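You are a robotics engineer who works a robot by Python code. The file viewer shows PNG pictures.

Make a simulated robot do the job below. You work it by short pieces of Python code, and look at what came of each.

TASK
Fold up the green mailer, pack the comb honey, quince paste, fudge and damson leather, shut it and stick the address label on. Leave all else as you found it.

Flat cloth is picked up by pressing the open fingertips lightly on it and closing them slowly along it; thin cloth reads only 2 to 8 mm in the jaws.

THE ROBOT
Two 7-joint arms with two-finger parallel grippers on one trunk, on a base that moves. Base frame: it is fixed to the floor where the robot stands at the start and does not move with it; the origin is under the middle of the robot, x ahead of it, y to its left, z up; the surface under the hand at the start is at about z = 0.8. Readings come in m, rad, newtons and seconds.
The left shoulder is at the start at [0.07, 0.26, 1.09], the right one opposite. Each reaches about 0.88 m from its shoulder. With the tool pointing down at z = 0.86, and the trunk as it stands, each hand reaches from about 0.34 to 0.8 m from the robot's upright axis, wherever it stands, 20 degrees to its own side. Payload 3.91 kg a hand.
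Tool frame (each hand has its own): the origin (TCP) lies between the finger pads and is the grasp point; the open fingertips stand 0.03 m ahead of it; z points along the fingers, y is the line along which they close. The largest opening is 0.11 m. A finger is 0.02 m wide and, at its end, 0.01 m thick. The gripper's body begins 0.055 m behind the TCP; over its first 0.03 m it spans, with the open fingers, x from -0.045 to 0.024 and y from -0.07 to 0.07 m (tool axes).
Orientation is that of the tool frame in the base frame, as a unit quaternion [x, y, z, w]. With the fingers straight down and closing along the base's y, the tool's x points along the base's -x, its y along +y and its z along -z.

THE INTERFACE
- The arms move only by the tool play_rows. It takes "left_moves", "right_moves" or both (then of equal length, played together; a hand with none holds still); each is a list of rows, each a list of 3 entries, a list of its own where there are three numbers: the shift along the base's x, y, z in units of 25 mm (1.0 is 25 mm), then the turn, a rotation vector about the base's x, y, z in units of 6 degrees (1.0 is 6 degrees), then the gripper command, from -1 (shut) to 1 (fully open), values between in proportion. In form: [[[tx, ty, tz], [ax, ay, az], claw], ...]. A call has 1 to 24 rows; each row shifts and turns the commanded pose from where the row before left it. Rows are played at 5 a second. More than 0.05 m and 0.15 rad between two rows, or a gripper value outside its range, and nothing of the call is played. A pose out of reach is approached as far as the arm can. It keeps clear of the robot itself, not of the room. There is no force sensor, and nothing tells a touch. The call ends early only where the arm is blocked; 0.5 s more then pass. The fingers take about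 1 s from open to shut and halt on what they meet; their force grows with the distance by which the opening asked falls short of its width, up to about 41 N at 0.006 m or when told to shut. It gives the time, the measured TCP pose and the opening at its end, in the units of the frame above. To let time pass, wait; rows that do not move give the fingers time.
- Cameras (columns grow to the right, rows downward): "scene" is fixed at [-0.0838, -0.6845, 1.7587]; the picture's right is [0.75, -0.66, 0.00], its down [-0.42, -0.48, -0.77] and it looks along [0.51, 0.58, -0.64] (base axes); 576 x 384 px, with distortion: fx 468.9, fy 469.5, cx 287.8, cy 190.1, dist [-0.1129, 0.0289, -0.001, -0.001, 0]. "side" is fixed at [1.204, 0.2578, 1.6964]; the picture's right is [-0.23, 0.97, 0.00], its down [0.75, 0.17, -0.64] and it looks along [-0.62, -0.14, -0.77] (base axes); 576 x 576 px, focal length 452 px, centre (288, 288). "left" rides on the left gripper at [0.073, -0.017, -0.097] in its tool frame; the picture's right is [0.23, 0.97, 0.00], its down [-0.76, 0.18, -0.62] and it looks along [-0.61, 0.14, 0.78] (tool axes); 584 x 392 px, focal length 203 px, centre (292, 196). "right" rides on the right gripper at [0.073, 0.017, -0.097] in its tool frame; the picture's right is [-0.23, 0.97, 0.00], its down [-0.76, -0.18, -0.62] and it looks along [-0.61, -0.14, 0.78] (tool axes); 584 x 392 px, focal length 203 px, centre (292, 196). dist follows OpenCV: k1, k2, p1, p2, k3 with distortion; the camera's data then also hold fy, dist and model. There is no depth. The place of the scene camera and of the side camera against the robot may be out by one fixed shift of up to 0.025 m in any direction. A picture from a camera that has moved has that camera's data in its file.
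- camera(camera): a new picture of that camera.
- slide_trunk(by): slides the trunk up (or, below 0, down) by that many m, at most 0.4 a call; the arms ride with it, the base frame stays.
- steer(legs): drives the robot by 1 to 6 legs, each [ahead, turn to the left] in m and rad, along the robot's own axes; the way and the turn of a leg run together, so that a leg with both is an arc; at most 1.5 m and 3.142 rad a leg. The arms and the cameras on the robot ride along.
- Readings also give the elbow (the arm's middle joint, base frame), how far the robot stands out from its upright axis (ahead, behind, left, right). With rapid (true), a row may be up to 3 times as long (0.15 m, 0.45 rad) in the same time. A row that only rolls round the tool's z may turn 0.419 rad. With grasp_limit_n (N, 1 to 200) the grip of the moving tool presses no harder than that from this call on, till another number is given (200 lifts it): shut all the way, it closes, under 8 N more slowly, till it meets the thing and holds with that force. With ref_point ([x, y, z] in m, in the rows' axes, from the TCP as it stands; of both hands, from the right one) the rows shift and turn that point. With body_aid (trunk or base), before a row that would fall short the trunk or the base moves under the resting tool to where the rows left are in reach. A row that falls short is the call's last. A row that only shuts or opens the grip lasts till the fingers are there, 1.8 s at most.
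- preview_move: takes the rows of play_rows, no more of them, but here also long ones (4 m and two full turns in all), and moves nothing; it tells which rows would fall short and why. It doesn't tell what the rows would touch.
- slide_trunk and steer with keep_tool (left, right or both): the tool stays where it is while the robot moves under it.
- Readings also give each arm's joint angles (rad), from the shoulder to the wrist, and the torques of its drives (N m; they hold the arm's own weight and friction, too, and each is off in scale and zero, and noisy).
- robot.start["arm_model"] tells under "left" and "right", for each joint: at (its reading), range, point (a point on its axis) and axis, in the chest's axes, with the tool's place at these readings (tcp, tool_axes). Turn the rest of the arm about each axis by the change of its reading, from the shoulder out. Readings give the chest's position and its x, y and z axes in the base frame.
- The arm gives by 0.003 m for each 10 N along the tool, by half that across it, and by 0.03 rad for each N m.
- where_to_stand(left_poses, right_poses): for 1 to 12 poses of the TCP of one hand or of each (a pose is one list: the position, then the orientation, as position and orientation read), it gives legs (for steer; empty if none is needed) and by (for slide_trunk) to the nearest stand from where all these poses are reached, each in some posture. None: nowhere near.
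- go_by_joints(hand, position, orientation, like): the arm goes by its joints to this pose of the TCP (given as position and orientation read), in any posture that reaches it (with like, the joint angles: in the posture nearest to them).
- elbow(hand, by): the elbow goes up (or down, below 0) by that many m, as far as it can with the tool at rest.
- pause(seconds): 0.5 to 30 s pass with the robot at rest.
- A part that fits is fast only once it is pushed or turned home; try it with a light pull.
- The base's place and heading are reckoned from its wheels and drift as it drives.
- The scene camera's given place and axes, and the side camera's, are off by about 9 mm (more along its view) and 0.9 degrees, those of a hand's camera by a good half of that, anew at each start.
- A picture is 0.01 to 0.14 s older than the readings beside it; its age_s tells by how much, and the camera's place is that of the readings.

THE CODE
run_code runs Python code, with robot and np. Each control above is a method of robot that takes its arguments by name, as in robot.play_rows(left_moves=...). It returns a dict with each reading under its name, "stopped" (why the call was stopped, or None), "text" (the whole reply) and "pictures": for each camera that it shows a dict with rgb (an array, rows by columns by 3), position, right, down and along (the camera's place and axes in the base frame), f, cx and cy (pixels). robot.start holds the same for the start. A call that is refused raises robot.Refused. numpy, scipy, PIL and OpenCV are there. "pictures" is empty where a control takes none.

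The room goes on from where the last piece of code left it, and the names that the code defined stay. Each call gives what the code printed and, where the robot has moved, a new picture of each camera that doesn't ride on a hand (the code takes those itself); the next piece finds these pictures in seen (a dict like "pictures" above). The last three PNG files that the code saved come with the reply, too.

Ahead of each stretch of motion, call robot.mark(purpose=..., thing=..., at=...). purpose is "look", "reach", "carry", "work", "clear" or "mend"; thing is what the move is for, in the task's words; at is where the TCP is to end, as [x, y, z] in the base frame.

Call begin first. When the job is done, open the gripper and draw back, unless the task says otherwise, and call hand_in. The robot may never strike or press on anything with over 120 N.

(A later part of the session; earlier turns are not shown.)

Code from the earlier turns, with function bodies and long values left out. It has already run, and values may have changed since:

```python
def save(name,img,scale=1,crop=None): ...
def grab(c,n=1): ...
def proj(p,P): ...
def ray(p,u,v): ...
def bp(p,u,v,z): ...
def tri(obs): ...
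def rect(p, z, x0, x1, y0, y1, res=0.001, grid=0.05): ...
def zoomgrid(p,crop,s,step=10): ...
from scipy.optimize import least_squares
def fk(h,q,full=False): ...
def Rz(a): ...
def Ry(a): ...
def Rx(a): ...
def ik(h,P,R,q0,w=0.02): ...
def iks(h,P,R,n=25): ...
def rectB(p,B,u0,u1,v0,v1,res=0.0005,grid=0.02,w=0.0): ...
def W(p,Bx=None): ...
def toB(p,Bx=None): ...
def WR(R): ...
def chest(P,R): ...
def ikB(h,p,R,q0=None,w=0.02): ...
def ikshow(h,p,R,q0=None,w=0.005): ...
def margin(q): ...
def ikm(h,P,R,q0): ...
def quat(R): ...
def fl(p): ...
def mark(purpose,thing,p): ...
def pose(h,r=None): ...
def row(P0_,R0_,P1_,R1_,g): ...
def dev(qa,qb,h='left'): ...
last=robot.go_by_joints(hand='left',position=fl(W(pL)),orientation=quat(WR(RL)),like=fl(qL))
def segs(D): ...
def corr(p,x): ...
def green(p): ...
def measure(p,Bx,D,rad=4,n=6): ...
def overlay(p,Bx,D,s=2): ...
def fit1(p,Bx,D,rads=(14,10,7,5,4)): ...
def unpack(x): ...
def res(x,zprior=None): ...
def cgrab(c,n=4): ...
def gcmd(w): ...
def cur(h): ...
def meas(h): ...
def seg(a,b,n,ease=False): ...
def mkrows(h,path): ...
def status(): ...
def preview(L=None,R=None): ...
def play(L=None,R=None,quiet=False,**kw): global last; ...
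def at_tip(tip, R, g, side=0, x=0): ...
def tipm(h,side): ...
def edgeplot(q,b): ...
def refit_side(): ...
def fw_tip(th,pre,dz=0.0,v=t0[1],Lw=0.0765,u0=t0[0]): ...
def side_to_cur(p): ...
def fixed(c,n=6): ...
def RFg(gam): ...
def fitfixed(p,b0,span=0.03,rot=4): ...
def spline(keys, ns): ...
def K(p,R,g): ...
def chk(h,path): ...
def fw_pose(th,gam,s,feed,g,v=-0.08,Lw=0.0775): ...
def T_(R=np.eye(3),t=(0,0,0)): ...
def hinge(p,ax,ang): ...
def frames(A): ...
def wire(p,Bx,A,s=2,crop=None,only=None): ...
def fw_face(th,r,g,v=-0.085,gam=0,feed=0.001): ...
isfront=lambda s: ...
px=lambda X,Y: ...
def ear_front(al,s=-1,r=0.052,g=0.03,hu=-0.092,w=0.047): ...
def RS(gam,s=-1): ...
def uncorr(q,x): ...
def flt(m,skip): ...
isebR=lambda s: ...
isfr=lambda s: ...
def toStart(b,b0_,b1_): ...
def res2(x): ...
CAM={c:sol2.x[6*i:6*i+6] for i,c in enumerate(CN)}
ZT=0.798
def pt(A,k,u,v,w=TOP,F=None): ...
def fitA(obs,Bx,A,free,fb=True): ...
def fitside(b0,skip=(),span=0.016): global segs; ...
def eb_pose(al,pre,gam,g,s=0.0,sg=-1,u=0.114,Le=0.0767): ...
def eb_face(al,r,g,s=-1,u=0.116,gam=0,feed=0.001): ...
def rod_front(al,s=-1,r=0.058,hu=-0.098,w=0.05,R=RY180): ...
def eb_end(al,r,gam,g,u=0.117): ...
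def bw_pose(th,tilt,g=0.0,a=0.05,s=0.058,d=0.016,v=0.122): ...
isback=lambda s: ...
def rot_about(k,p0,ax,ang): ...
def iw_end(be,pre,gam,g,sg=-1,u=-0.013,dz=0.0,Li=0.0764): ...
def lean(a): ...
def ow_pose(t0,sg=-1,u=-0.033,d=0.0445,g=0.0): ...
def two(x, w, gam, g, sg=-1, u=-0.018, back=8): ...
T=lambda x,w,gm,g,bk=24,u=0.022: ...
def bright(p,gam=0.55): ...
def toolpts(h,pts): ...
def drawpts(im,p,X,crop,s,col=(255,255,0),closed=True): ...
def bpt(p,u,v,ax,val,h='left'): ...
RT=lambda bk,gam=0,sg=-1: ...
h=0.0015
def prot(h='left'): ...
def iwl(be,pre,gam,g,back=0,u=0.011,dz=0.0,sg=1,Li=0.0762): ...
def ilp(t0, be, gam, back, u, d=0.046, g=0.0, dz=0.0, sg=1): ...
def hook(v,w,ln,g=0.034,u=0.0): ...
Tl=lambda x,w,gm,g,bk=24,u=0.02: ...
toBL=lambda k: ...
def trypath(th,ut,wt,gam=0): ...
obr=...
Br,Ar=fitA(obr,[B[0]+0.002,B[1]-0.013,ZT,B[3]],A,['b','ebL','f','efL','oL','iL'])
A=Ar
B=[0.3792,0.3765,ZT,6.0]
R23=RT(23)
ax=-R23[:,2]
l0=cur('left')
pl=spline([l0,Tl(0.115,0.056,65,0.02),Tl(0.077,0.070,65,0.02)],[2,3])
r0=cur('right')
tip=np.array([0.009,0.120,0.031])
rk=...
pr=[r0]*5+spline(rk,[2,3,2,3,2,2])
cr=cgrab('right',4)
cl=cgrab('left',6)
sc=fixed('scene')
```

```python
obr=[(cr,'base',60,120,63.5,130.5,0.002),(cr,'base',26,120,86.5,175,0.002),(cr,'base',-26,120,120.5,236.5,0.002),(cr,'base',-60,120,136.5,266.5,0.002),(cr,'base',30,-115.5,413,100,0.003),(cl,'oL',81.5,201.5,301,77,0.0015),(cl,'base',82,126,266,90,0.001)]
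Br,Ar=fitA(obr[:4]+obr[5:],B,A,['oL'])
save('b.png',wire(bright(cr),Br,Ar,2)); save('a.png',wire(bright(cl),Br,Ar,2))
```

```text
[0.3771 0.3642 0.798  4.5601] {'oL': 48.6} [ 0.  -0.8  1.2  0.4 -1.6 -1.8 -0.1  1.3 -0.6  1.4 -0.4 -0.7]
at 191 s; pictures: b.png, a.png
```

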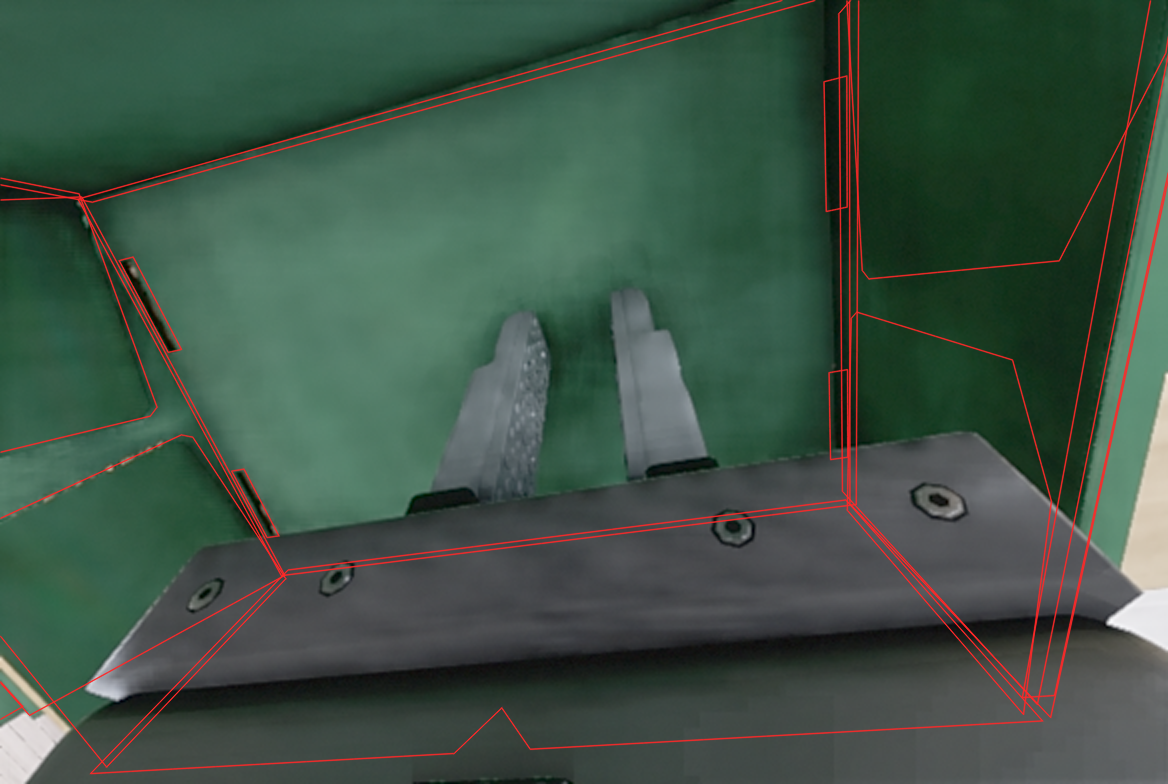

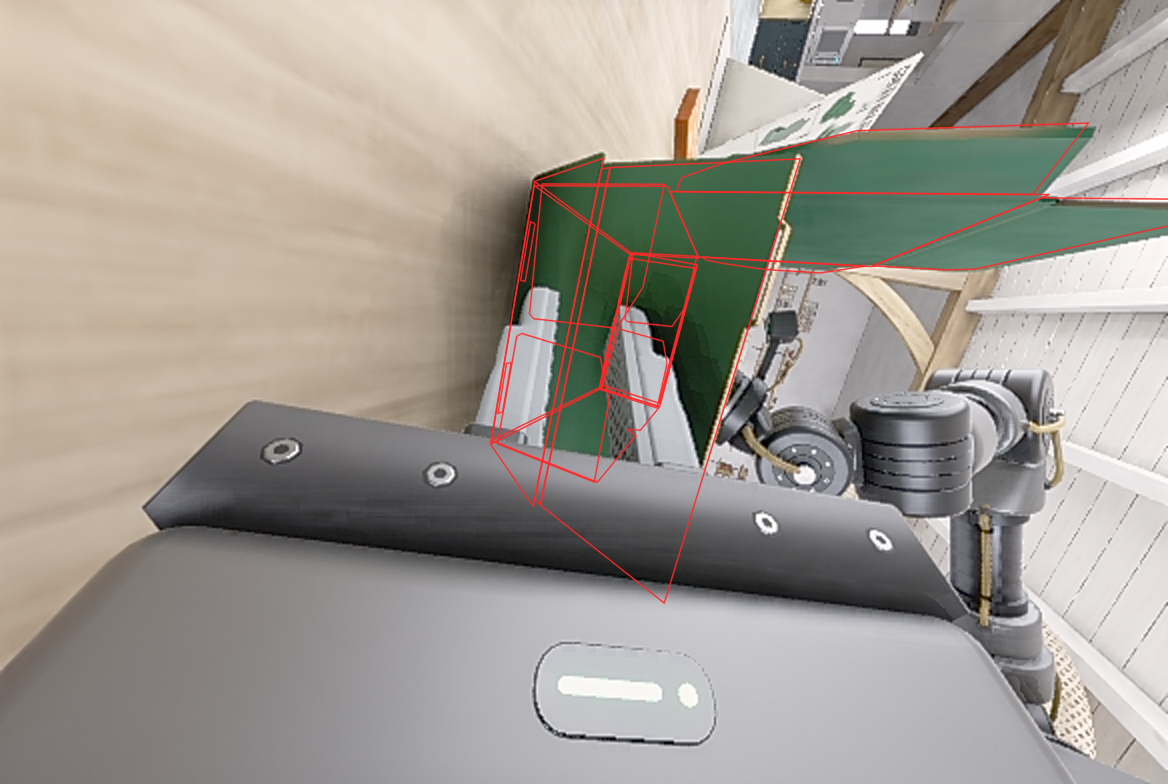

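```python
B=[0.3772,0.3633,ZT,4.9]; A.update(b=85.5,f=86)
Tl=lambda x,w,gm,g,bk=24,u=0.024:two(x,w,gm,g,sg=1,u=u,back=bk)
l0=cur('left')
keys=[l0,Tl(0.05,0.066,64,0.04),Tl(0.012,0.068,56,0.05),Tl(0.004,0.069,32,0.054),Tl(0.003,0.068,8,0.058),Tl(0.003,0.056,0,0.058),Tl(0.003,0.044,0,0.052)]
pl=spline(keys,[3,3,4,4,2,2])
pl2=spline([pl[-1],Tl(0.003,0.034,0,0.042),Tl(0.003,0.029,0,0.030),Tl(0.0025,0.028,0,0.018),Tl(-0.001,0.028,0,0.004),Tl(-0.002,0.028,0,0.0)],[2,2,2,2,1])
print(chk('left',pl))
if preview(L=pl+pl2[:6]):
    mark('work','left side wall of the green mailer',pl[-1][0])
    play(L=pl)
cr=cgrab('right',4); cl=cgrab('left',4); sc=fixed('scene')
A.update(efL=90,ebL=90,oL=90,sL=67,iL=67)
print(tipm('left',1),tipm('left',-1))
save('a.png',wire(bright(cl),B,A,2)); save('b.png',wire(bright(cr),B,A,2)); save('c.png',zoomgrid(bright(sc,0.5),(100,110,250,245),7))
```

```text
(np.float64(0.01672725738905408), np.float64(6.000000000000007))
preview: every row is in reach
left pos [  9.  103.   74.8] err [-2.   1.   1.6] rot err [ 0.26 -0.16 -0.62] g 51.7/52.0 [ 1.24  0.08 -1.98  1.75 -1.26 -0.82  0.14]
right pos [ -6.6 -33.   36.1] err [ 0.3 -0.7  4. ] rot err [-0.85 -0.27 -0.56] g 23.8/25.0 [ 1.28  0.07 -2.2   1.74 -1.01 -0.74  0.06]
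[0.0218 0.0771 0.0455] [0.0224 0.1288 0.0457]
at 195 s; pictures: scene, side, a.png, b.png, c.png
```

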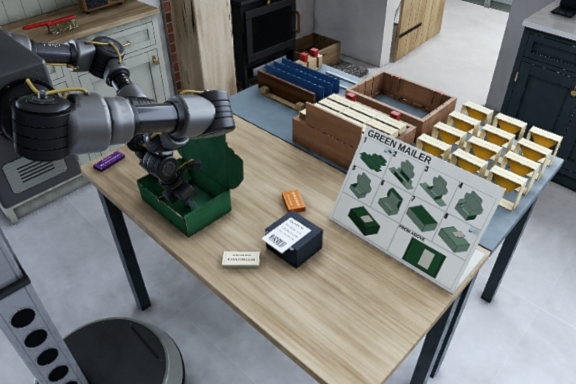

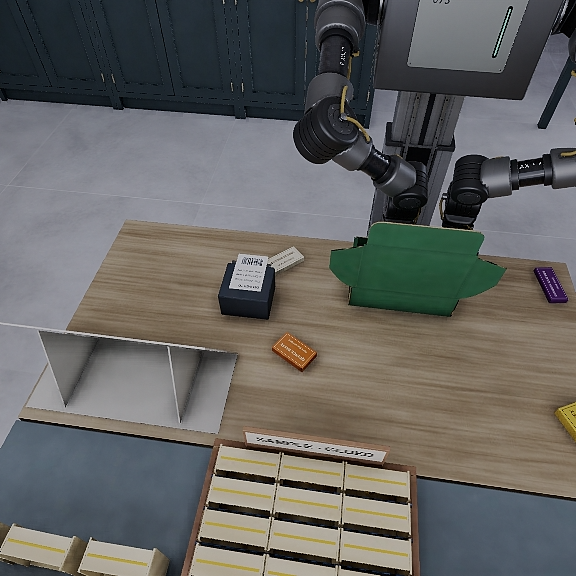

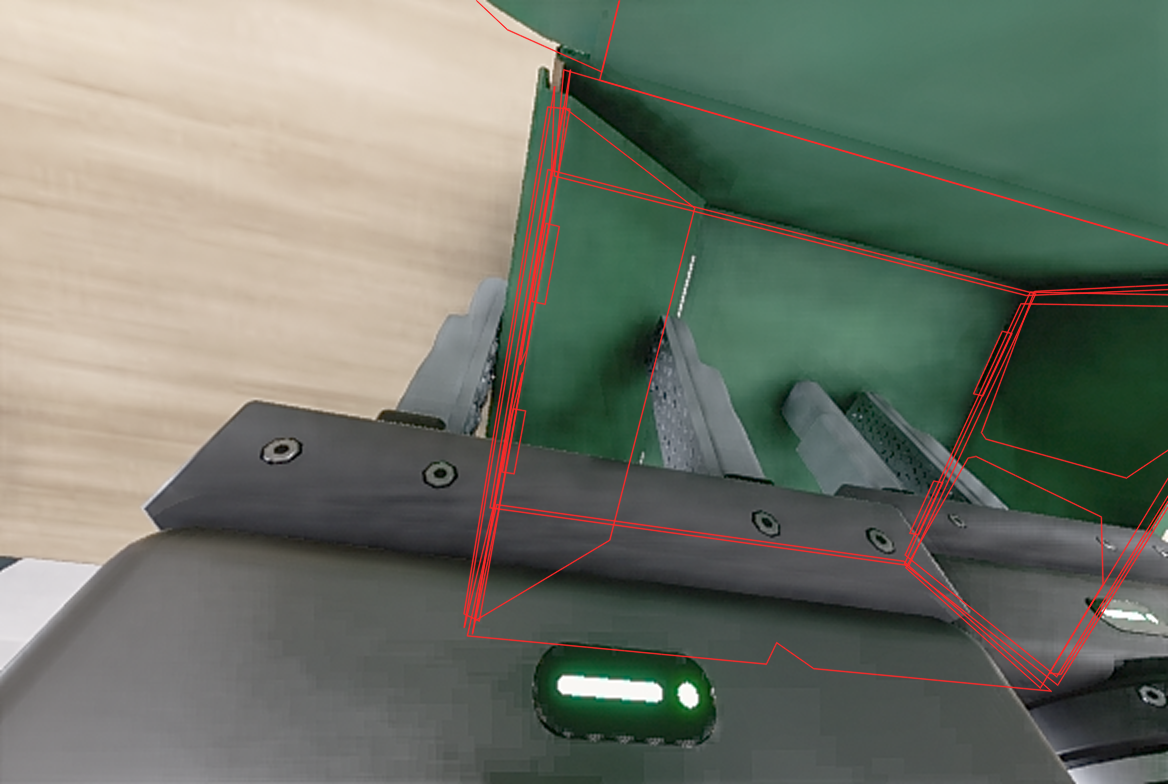

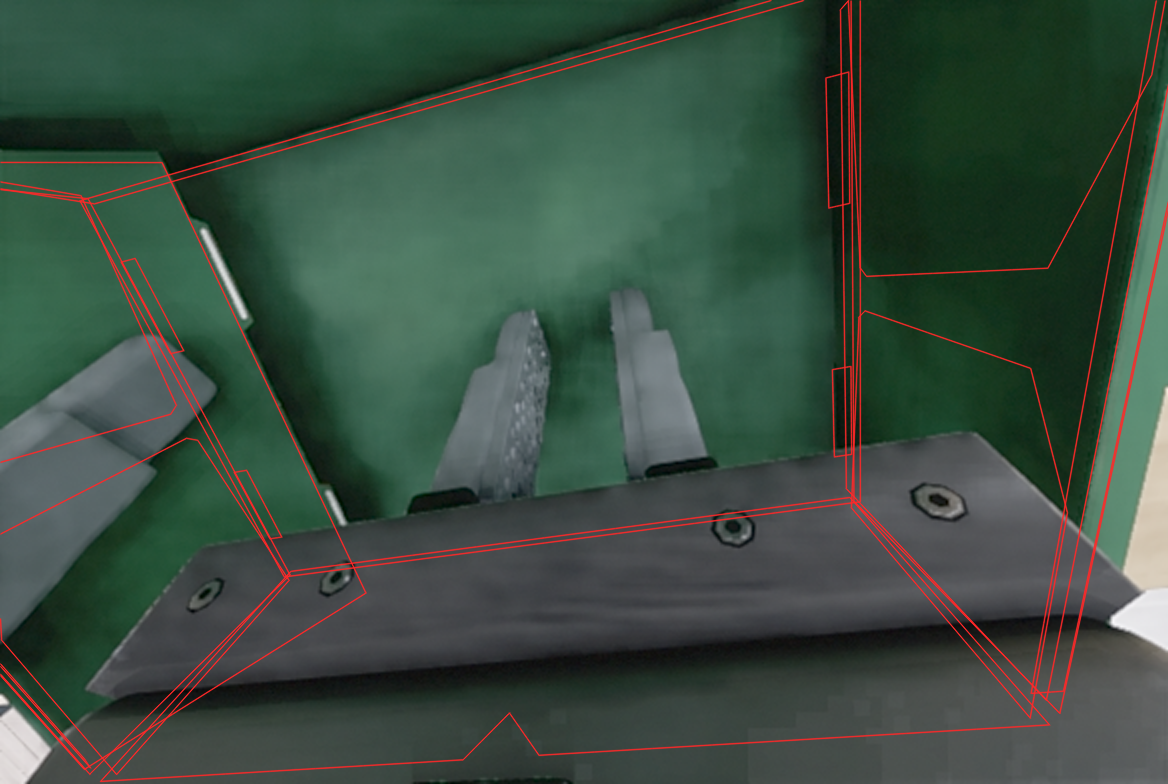

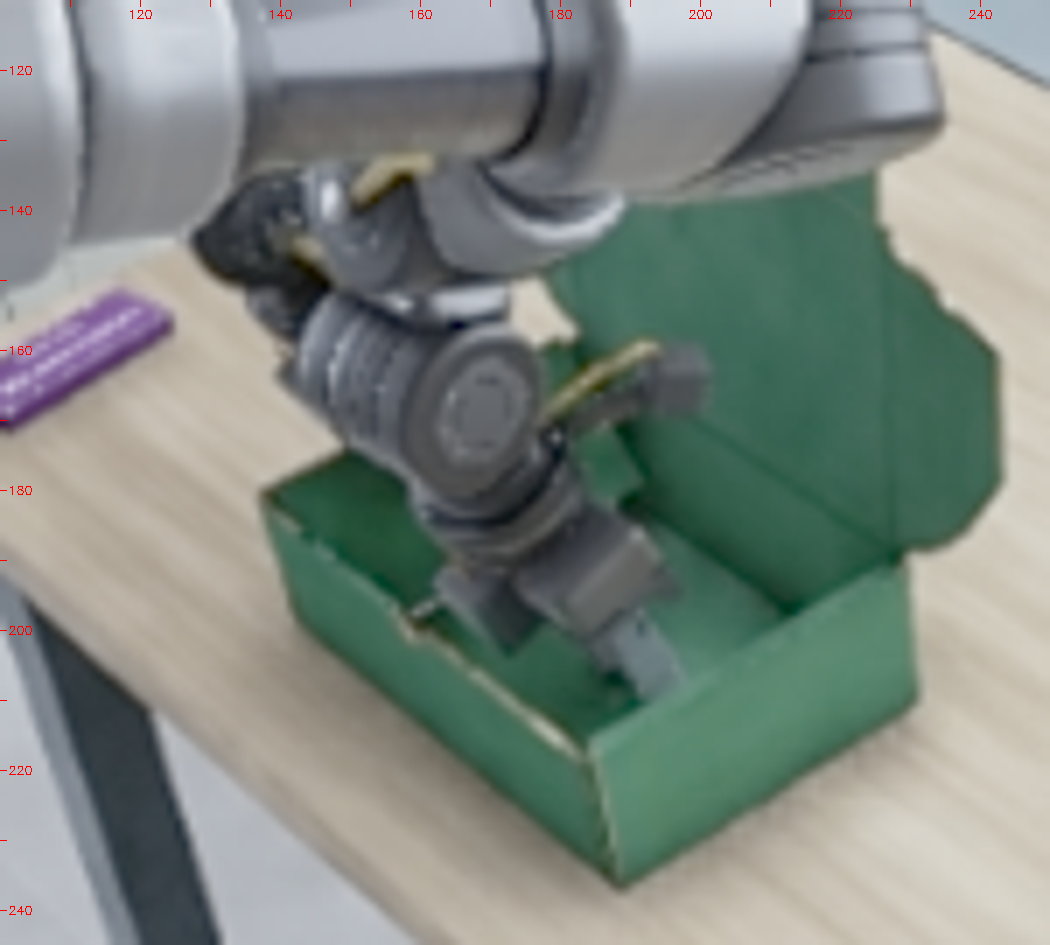

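```python
pl2=spline([cur('left'),Tl(0.003,0.034,0,0.042),Tl(0.003,0.028,0,0.030),Tl(0.0025,0.0275,0,0.018),Tl(-0.001,0.0275,0,0.004),Tl(-0.002,0.0275,0,0.0)],[2,2,2,2,1]); pl2+=[pl2[-1]]
mark('work','left inner wall of the green mailer',pl2[-1][0])
ok=play(L=pl2)
cr=cgrab('right',6); save('a.png',zoomgrid(bright(cr,0.4),(20,80,180,280),5))
if ok and 0.007<last['left_gripper_width']<0.0105:
    k0=cur('left'); k1=Tl(-0.002,0.0165,0,0.0,29,0.028)
    mark('work','left inner wall of the green mailer',k1[0])
    play(L=[k0]+seg(k0,k1,4,True)+[k1],grasp_limit_n=6)
    print(np.round(toB(prot('left'))*1e3,1),tipm('left',1))
cr=cgrab('right',6); cl=cgrab('left',4); A.update(sL=90,iL=90)
save('b.png',zoomgrid(bright(cr,0.4),(20,80,180,280),5)); save('c.png',wire(bright(cl),B,A,2))
```

```text
left pos [  9.3 121.   58.6] err [-1.7 -2.   1.9] rot err [ 0.22  0.09 -0.4 ] g 8.5/0.0 [ 1.23  0.13 -2.02  1.76 -1.17 -0.84  0.06]
right pos [ -7.1 -33.6  36.1] err [-0.1 -1.4  4. ] rot err [-0.87 -0.27 -0.45] g 23.7/25.0 [ 1.28  0.07 -2.2   1.74 -1.01 -0.73  0.06]
left pos [ 10.8 120.3  49.5] err [-1.7 -2.7  5. ] rot err [ 0.3   1.3  -0.34] g 9.4/0.0 [ 1.2   0.12 -2.05  1.74 -1.16 -0.93  0.07]
right pos [ -7.5 -33.2  35.8] err [-0.5 -1.   3.7] rot err [-0.85 -0.27 -0.56] g 23.7/25.0 [ 1.28  0.07 -2.2   1.74 -1.01 -0.73  0.06]
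[[-56.3 138.6  80.9]
 [-56.6 102.6  80.7]
 [-72.4 102.5 110.8]
 [-72.1 138.5 111. ]] [0.0257 0.1157 0.0211]
at 199 s; pictures: scene, side, a.png, b.png, c.png
```

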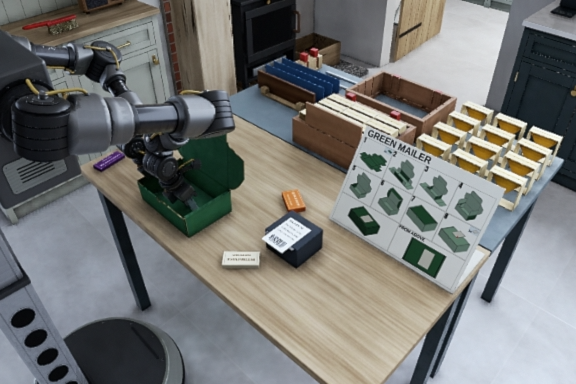

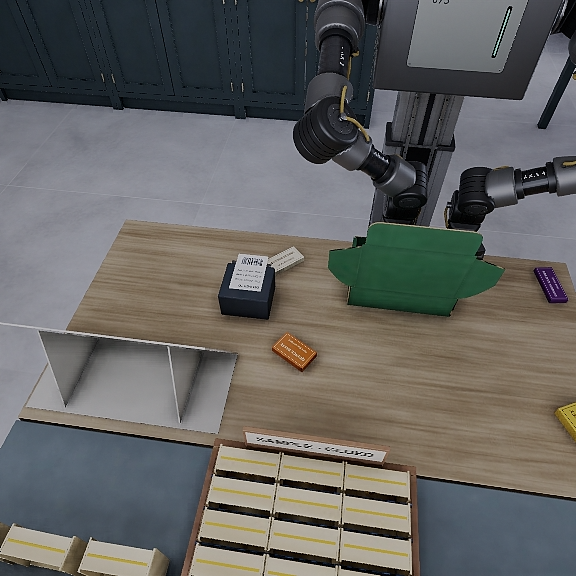

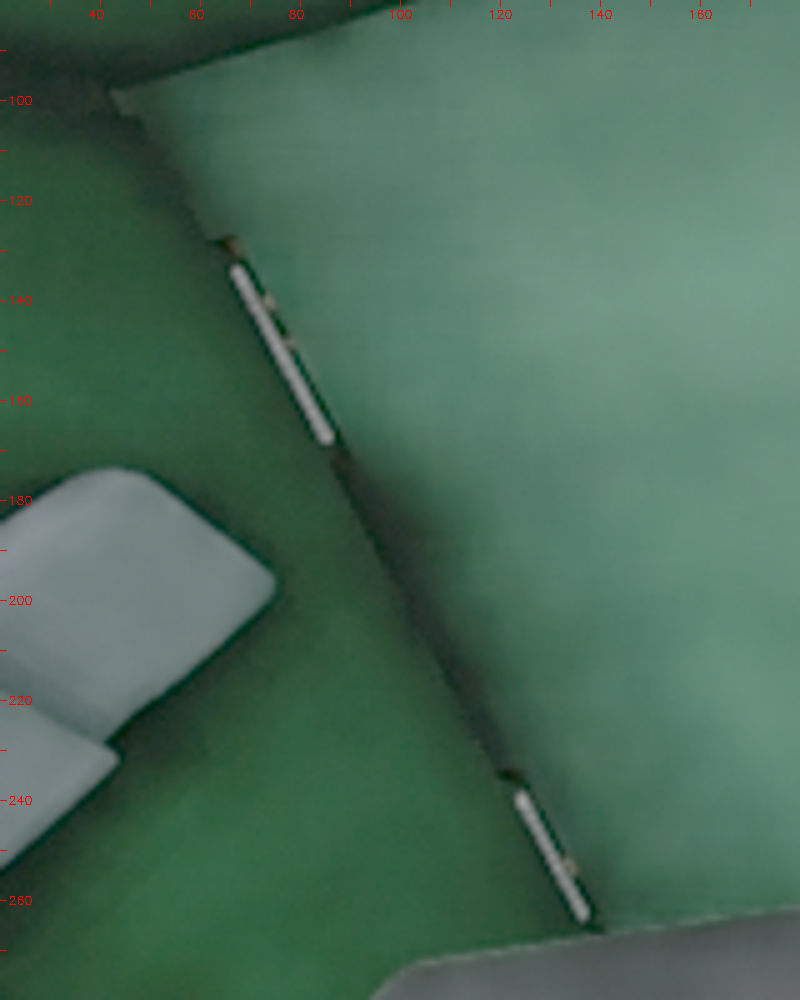

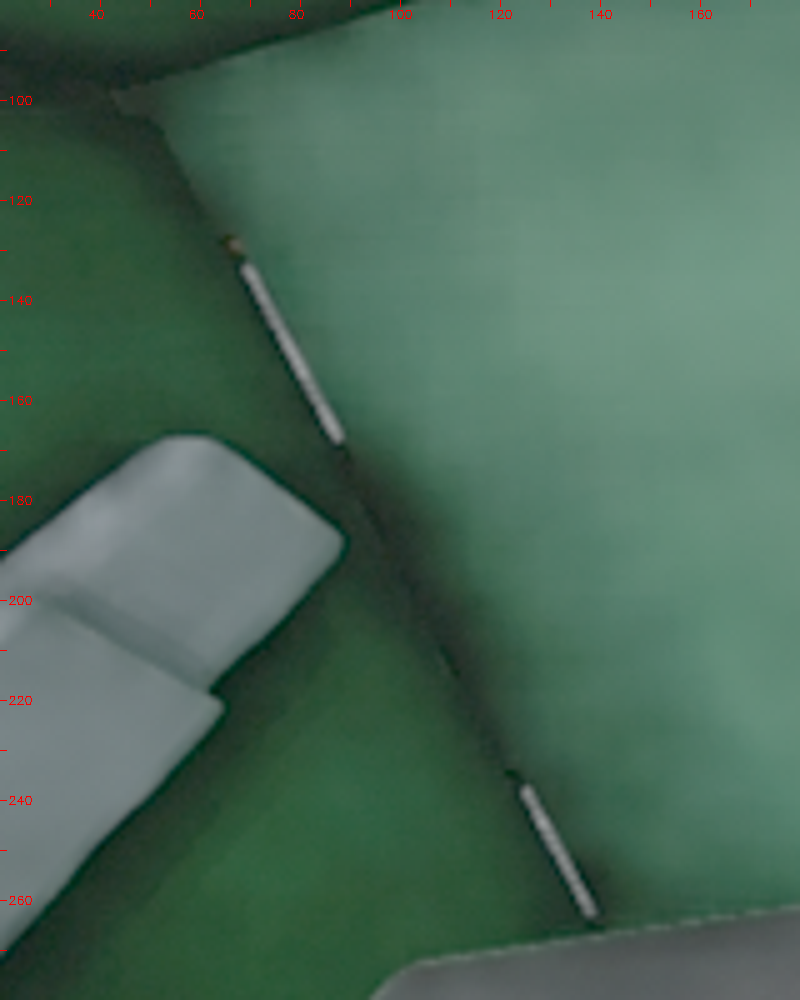

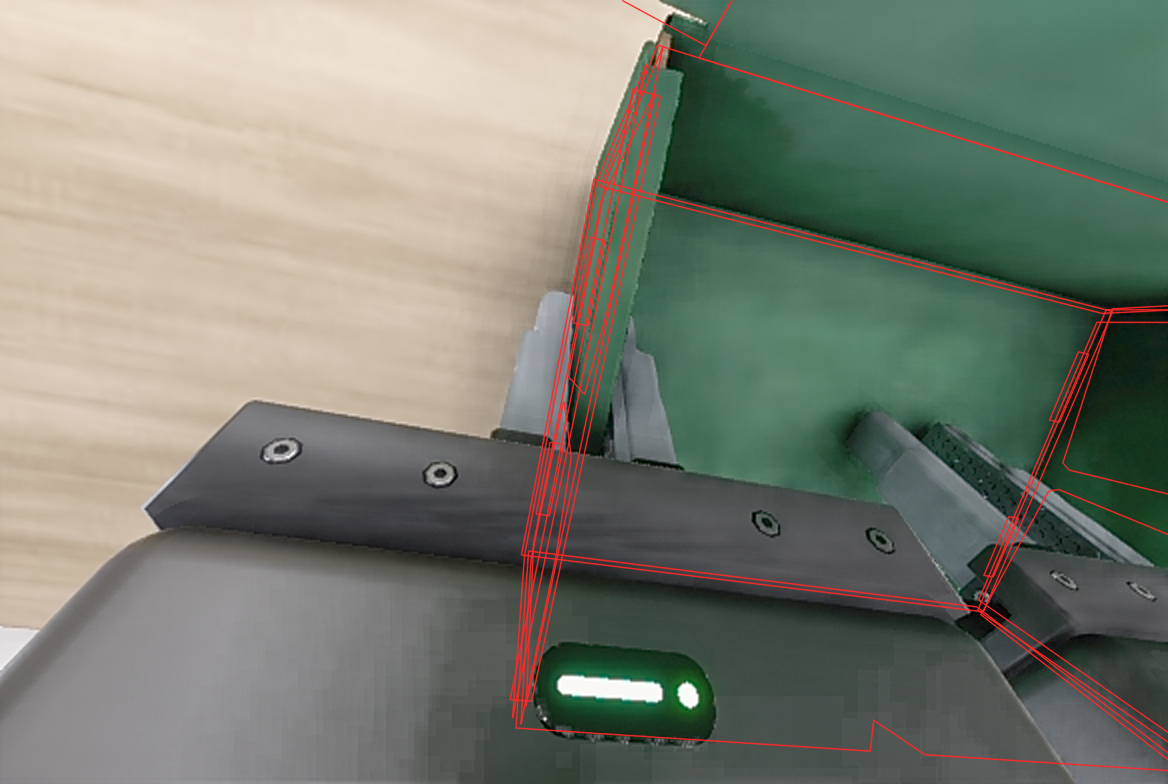

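```python
k0=cur('left'); ko=(k0[0]+np.array([0,-0.002,0]),k0[1],0.025)
k1=at_tip([0.024,0.122,0.05],RT(27),0.035)
mark('clear','left inner wall of the green mailer',k1[0])
play(L=[ko,ko],grasp_limit_n=200)
print(np.round(toB(prot('left'))*1e3,1))
play(L=seg(ko,k1,2))
cr=cgrab('right',6); cl=cgrab('left',4); sd=fixed('side',8); sc=fixed('scene',8)
save('b.png',zoomgrid(bright(cr,0.4),(20,80,180,280),5)); save('c.png',wire(bright(cl),B,A,2))
save('a.png',rectB(bright(sd,0.7),B,-0.2,0.46,-0.55,0.52,0.0008,0.05,w=0.02))
```

```text
left pos [ 10.5 119.2  48.5] err [-2.  -1.8  4. ] rot err [-0.14  1.94 -1.29] g 24.7/25.0 [ 1.2   0.13 -2.05  1.74 -1.13 -0.92  0.03]
right pos [ -7.5 -33.2  35.8] err [-0.5 -1.   3.7] rot err [-0.85 -0.27 -0.56] g 23.7/25.0 [ 1.28  0.07 -2.2   1.74 -1.01 -0.73  0.06]
[[-56.  138.8  80.5]
 [-56.8 102.8  80.6]
 [-72.2 103.3 110.9]
 [-71.4 139.3 110.8]]
left pos [  7.8 119.8  77.1] err [-1.7 -2.2 -1.4] rot err [-0.18  0.74 -0.59] g 34.5/35.0 [ 1.24  0.12 -2.    1.82 -1.27 -0.89  0.17]
right pos [ -7.4 -33.2  35.8] err [-0.4 -1.   3.7] rot err [-0.87 -0.27 -0.45] g 23.7/25.0 [ 1.29  0.07 -2.2   1.74 -1.01 -0.73  0.06]
at 200 s; pictures: scene, side, b.png, c.png, a.png
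```

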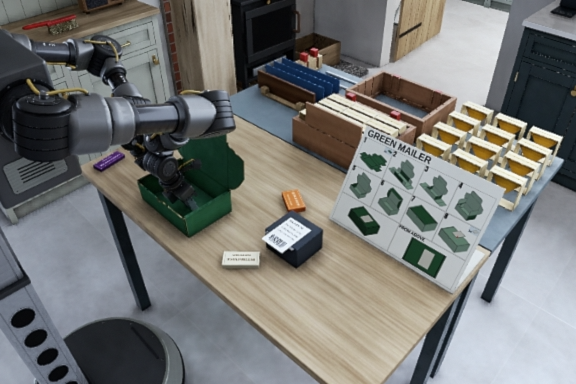

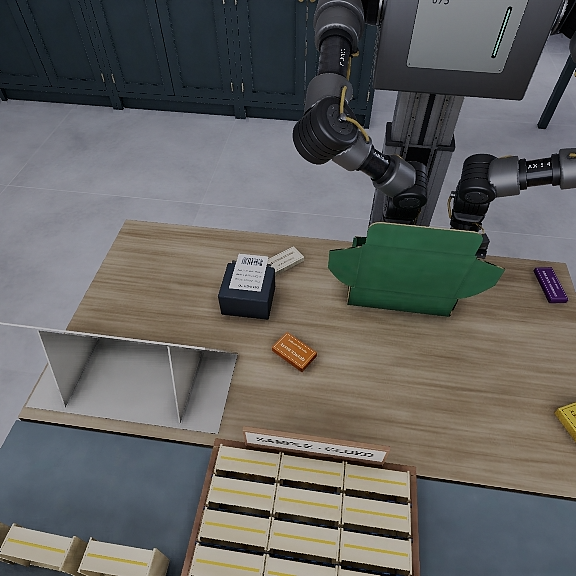

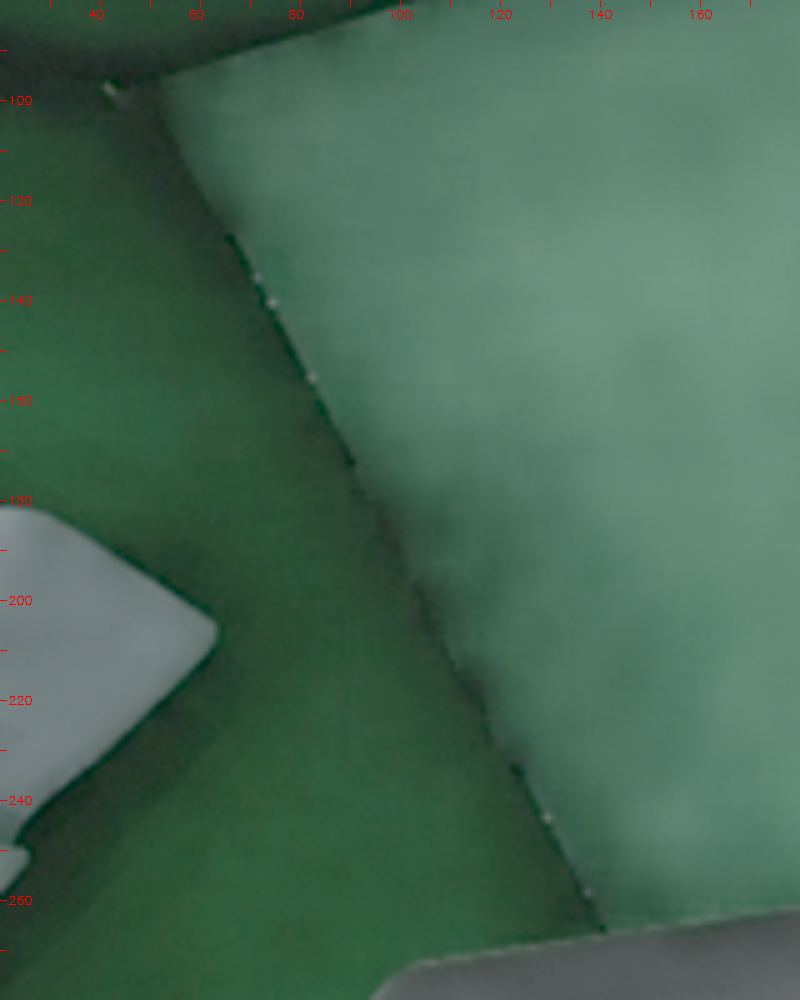

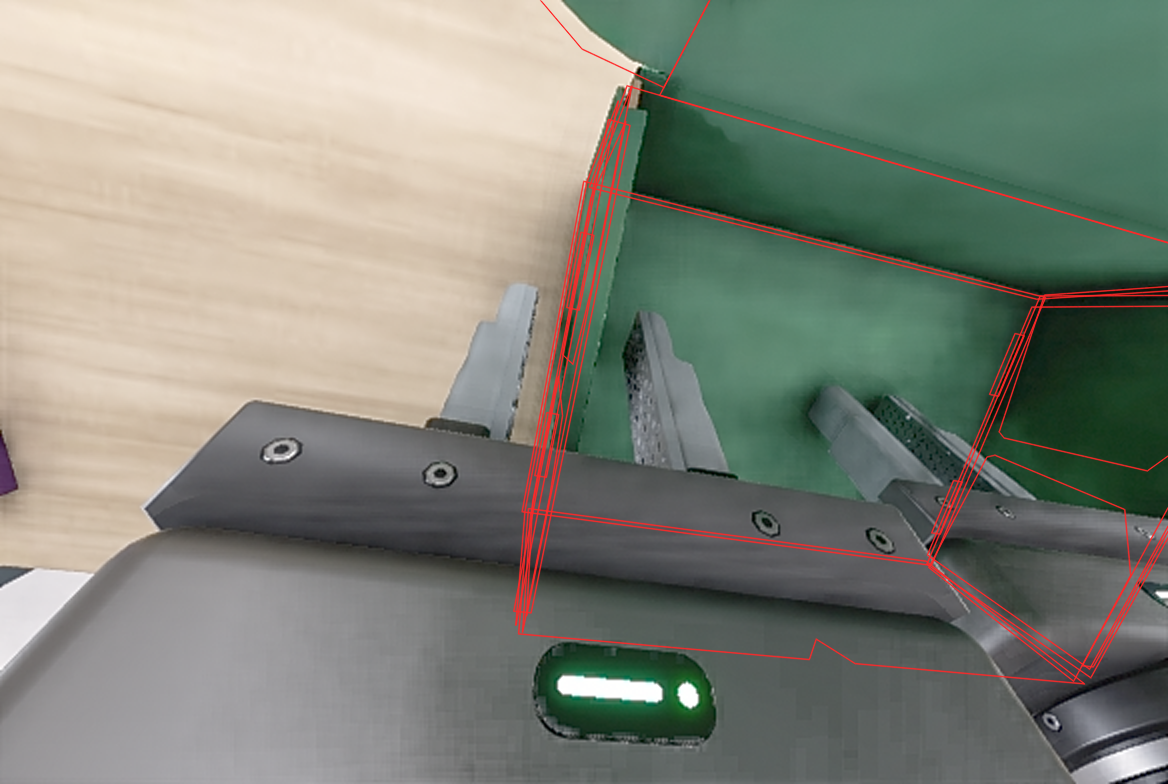

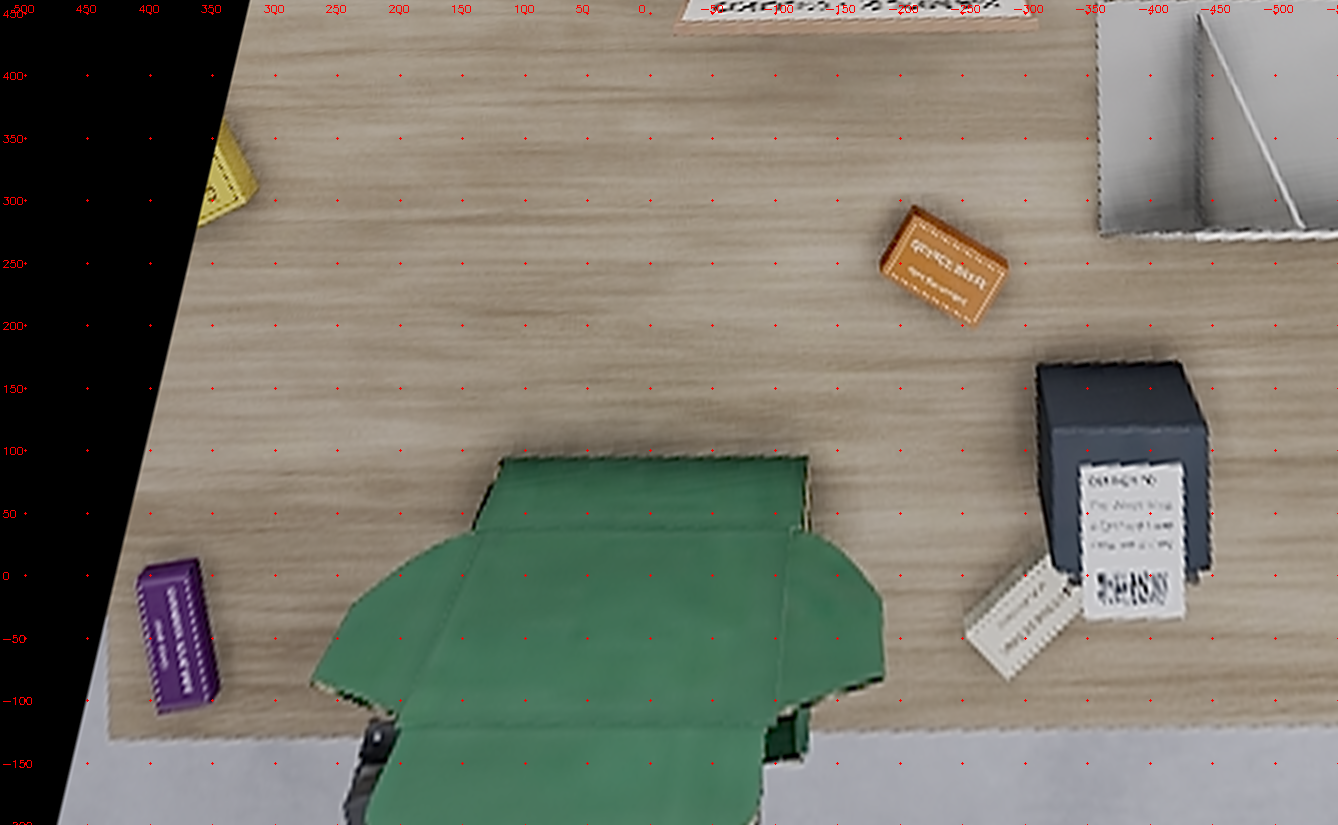

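```python
s0=side_to_cur(corr(dict(robot.start['pictures']['scene']),CAM['scene']))
print(proj(s0,W([0.34,0.38,0.02])),proj(sc,W([0.34,0.38,0.02])))
save('a.png',zoomgrid(bright(s0,0.8),(170,90,250,145),12))
save('b.png',zoomgrid(bright(sd,0.8),(540,390,576,450),14))
save('c.png',np.hstack([zoomgrid(bright(sd,0.8),(262,322,328,378),10),zoomgrid(bright(sd,0.8),(255,235,315,291),10),zoomgrid(bright(sd,0.8),(525,255,576,311),10)]))
```

```text
[199.4379 116.845 ] [199.4801 116.8277]
at 200 s; pictures: a.png, b.png, c.png
```

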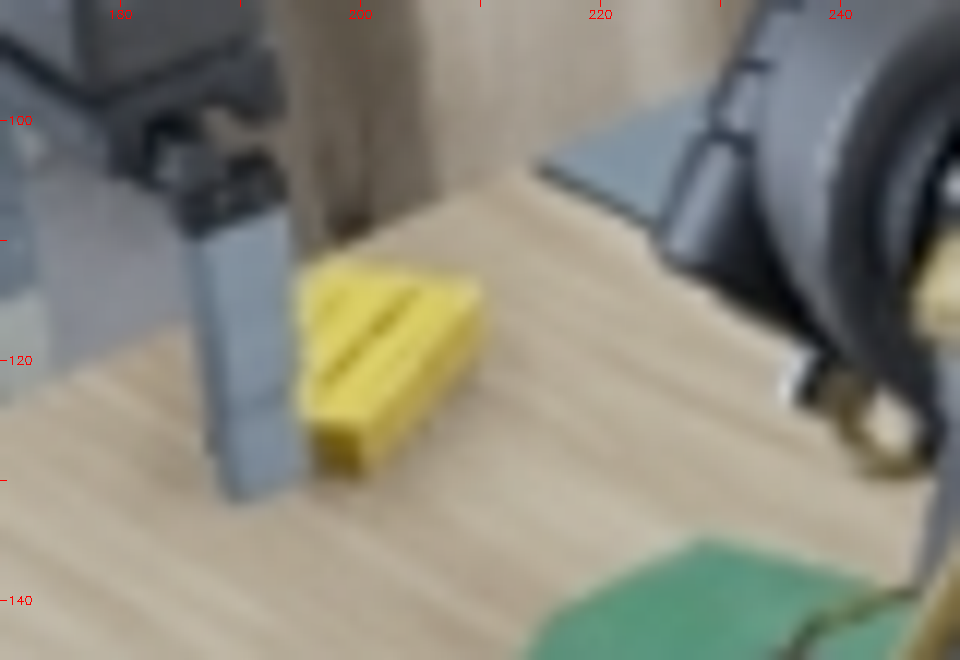

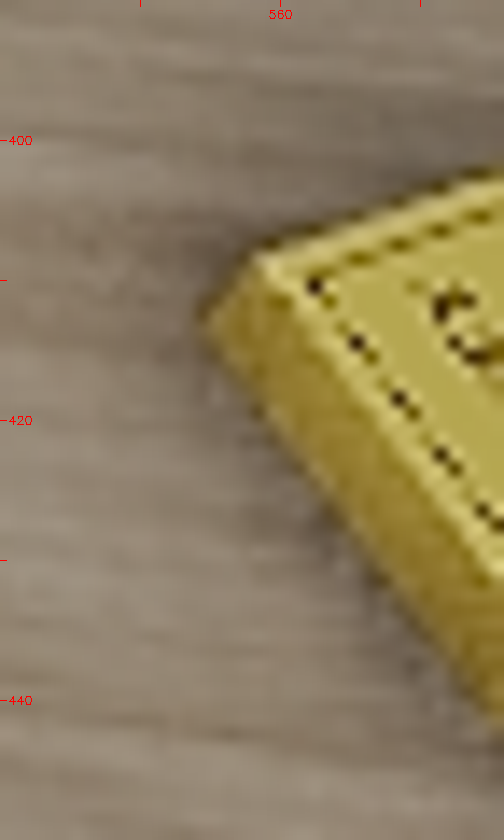

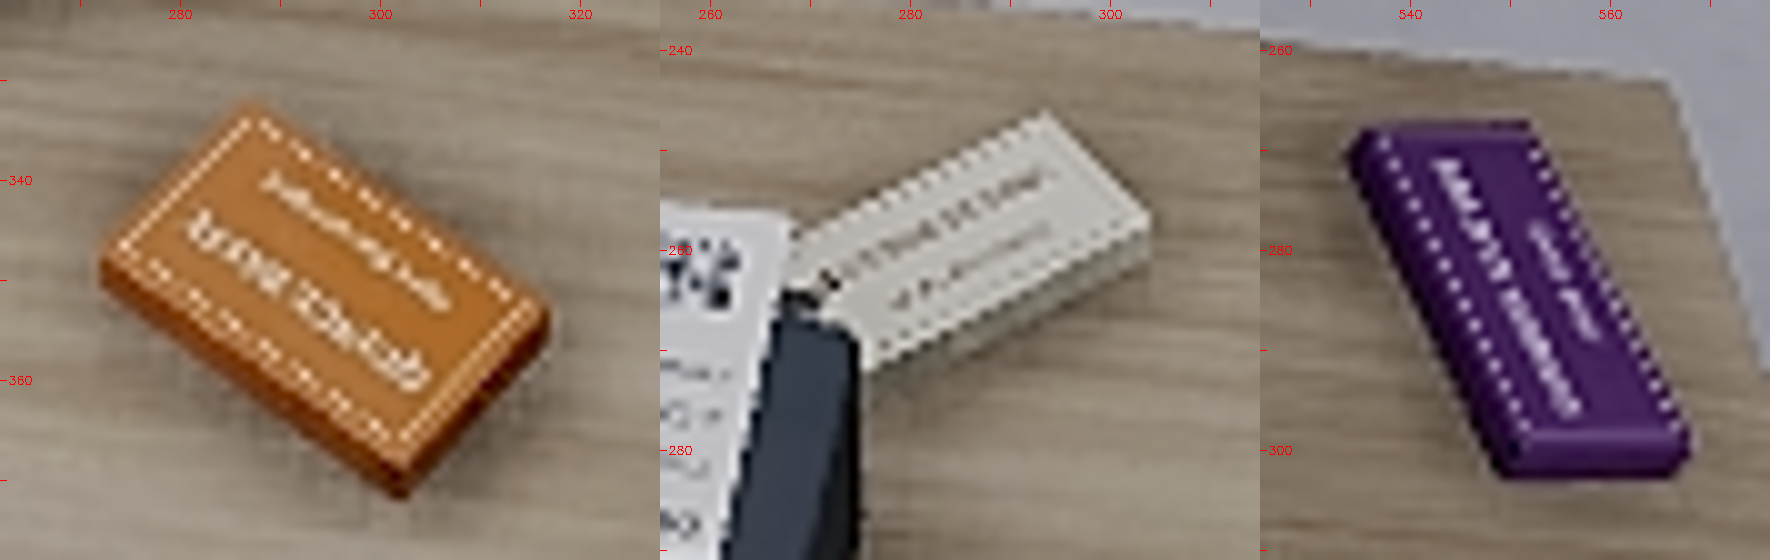

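```python
sc=fixed('scene',12)
save('a.png',zoomgrid(bright(sc,1.0),(215,180,335,280),10))
save('b.png',zoomgrid(bright(sd,0.9),(210,240,290,325),12))
```

```text
at 200 s; pictures: a.png, b.png
```

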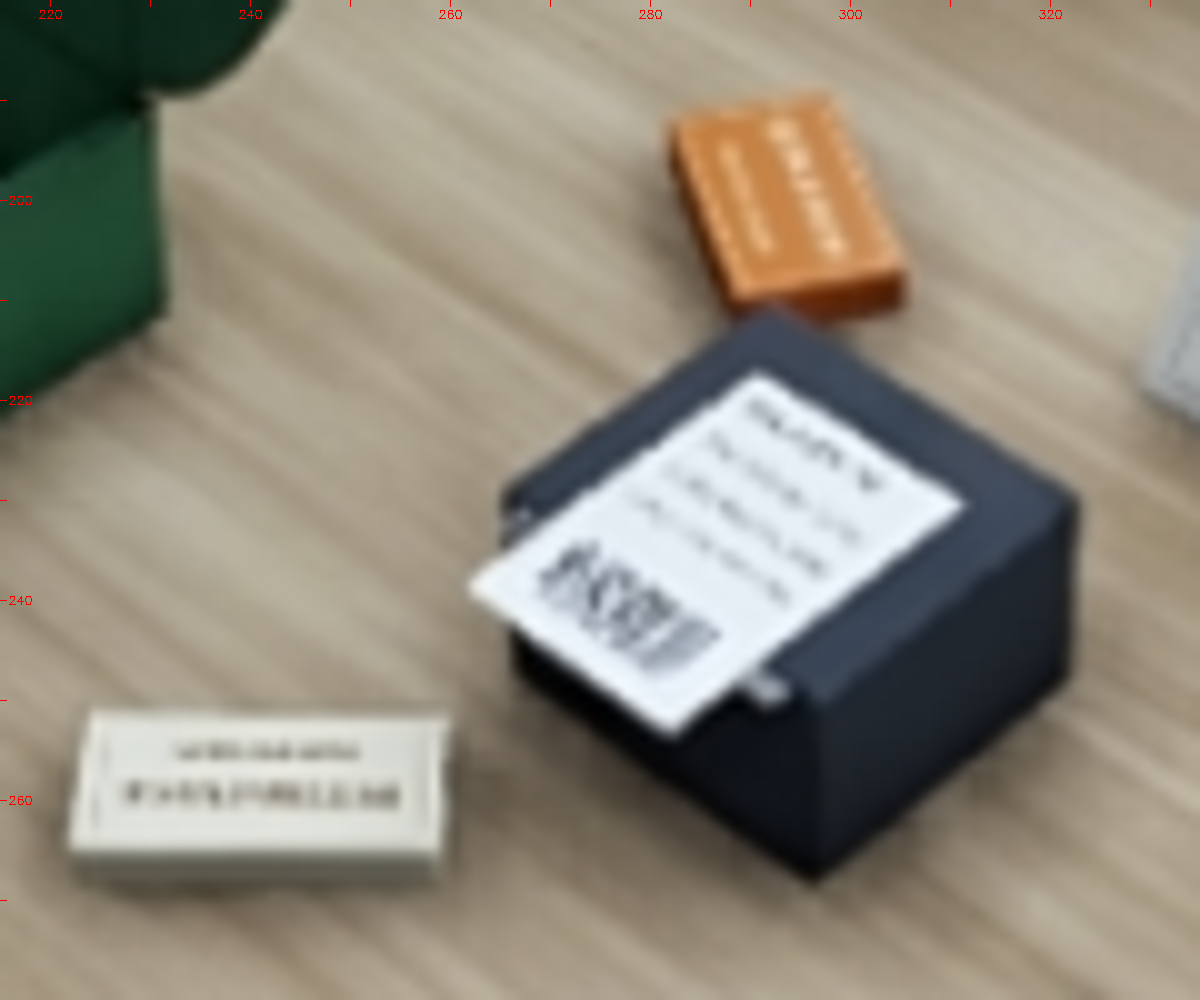

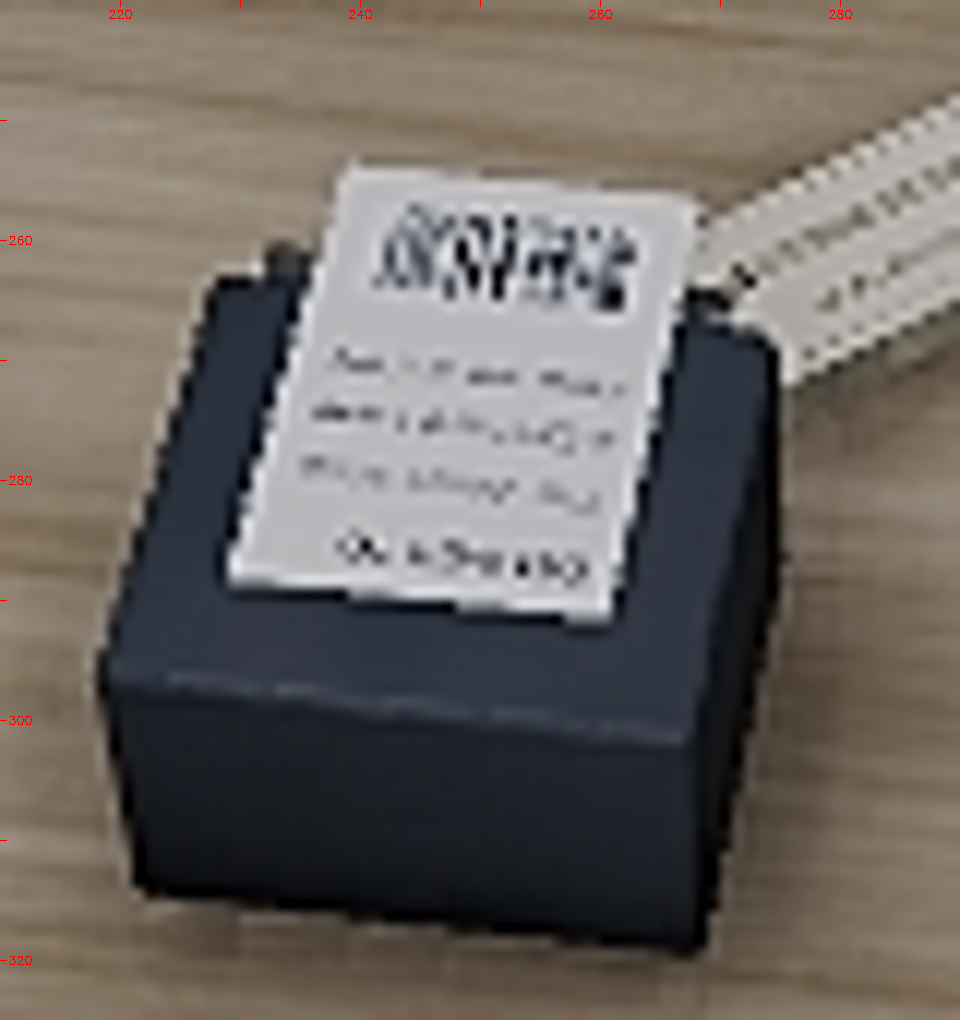

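```python
def cub(x,sx,sy,top): return np.array([x[0],x[1],ZT])+Rz(x[2])@np.array([sx*x[3]/2,sy*x[4]/2,top*x[5]])
def fitcub(obs,x0,prior=None):
    # obs: (pic,u,v,top); corners are matched to the start guess
    x0=np.array(x0,float); cs=[(a,b) for a in (1,-1) for b in (1,-1)]
    for it in range(2):
        m=[min(cs,key=lambda c:np.linalg.norm(proj(p,cub(x0,*c,t))-[u,v])) for p,u,v,t in obs]
        f=lambda x:np.r_[np.concatenate([proj(p,cub(x,*c,t))-[u,v] for (p,u,v,t),c in zip(obs,m)]),[] if prior is None else (x[3:]-prior)/0.001]
        s=least_squares(f,x0,x_scale=[.01,.01,5,.01,.01,.01]); x0=s.x
    print(np.round(x0,4),'box',np.round(toB([x0[0],x0[1],ZT])[:2],4),round(x0[2]-B[3],1),'res',np.round(s.fun,1)); return x0
def g0(u,v,yaw,L,Wd,H): return [*W([u,v,0])[:2],yaw+B[3],L,Wd,H]
PK={}
PK['honey']=fitcub([(sd,558.5,408.5,1),(sd,554.5,413,0),(s0,200,125,1),(s0,200,130,0),(s0,210.3,113.5,1),(s0,197,112,1)],g0(0.335,0.37,32,0.10,0.06,0.02))
PK['quince']=fitcub([(sd,287,331.5,1),(sd,317,352,1),(sd,302.5,368.5,1),(sd,272,347.3,1),(sd,302.3,372,0),(sd,272,350.5,0),(sc,282,191.5,1),(sc,298,189,1),(sc,305.7,206.7,1),(sc,288.5,209,1),(sc,305.5,211,0)],g0(0.248,-0.237,60,0.088,0.058,0.02))
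PK['fudge']=fitcub([(sd,293.7,246,1),(sd,304,256.5,1),(sd,304,260.5,0),(sc,224,251,1),(sc,260.3,251.3,1),(sc,258.8,265,1),(sc,221.7,265,1),(sc,222.3,268.5,0),(sc,258.8,268.5,0)],g0(-0.03,-0.305,-45,0.10,0.05,0.018))
PK['damson']=fitcub([(sd,535.5,267.5,1),(sd,552,267,1),(sd,568,297.5,1),(sd,550.5,298,1),(sd,548.5,303,0),(sd,533.7,271,0),(sd,566,303,0)],g0(-0.05,0.378,9,0.112,0.047,0.018))
for a,b in (((238.3,253.3),(281.8,254)),((268,256.5),(261.7,238.7)),((260.8,291.7),(290.7,217)),((228.7,288.3),(311.8,230.2))):
    X,r=tri([(sd,*a),(sc,*b)]); print('label',np.round(X,4),np.round(toB(X),4),r)
X,r=tri([(sd,218,295),(sc,323,230)]); print('disp',np.round(toB(X),4),r)
```

```text
[ 0.6725  0.7611 31.5106  0.0936  0.0586  0.0216] box [0.3282 0.3711] 26.6 res [ 0.4  0.1 -0.3  0.  -0.3  0.5  0.4  0.2 -0.2  0.3  0.1 -0.4]
[ 0.6371  0.1486 64.4267  0.0884  0.0537  0.0178] box [ 0.2406 -0.2361] 59.5 res [-0.3  0.2 -0.1  0.3 -0.3 -0.  -0.2 -0.5 -0.3  0.5  0.   0.4 -0.7  0.1 -0.6 -0.2 -0.4 -0.4 -0.   0.4 -0.3 -0.3]
[  0.3666   0.0553 -41.216    0.1007   0.0498   0.0155] box [-0.0368 -0.306 ] -46.1 res [-0.2 -0.1  0.2  0.1  0.1  0.1 -0.1  0.2 -0.4  0.2  0.1 -0.   0.1 -0.4  0.1 -0.1  0.3  0.3]
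[ 0.2842  0.7416 14.5106  0.1049  0.0434  0.0161] box [-0.0604  0.3848] 9.6 res [ 0.3 -0.3  0.2  0.   0.4  0.8  0.5  0.5 -0.3 -0.6 -0.5  0.3 -0.6 -0.7]
label [ 0.4274 -0.0473  0.8709] [ 0.0149 -0.4134  0.0729] [array([-0.1,  0. ]), array([-0.1, -0. ])]
label [0.4215 0.0294 0.8724] [ 0.0156 -0.3365  0.0744] [array([ 0., -0.]), array([0., 0.])]
label [0.5362 0.0433 0.8729] [ 0.131  -0.3324  0.0749] [array([-0.1,  0. ]), array([-0.1, -0. ])]
label [ 0.5447 -0.034   0.8728] [ 0.133  -0.4102  0.0748] [array([-0.4,  0.2]), array([-0.4, -0.1])]
disp [ 0.1558 -0.4307  0.0735] [array([-0.5,  0.2]), array([-0.5, -0.1])]
at 200 s; pictures: none, as the robot has not moved
```

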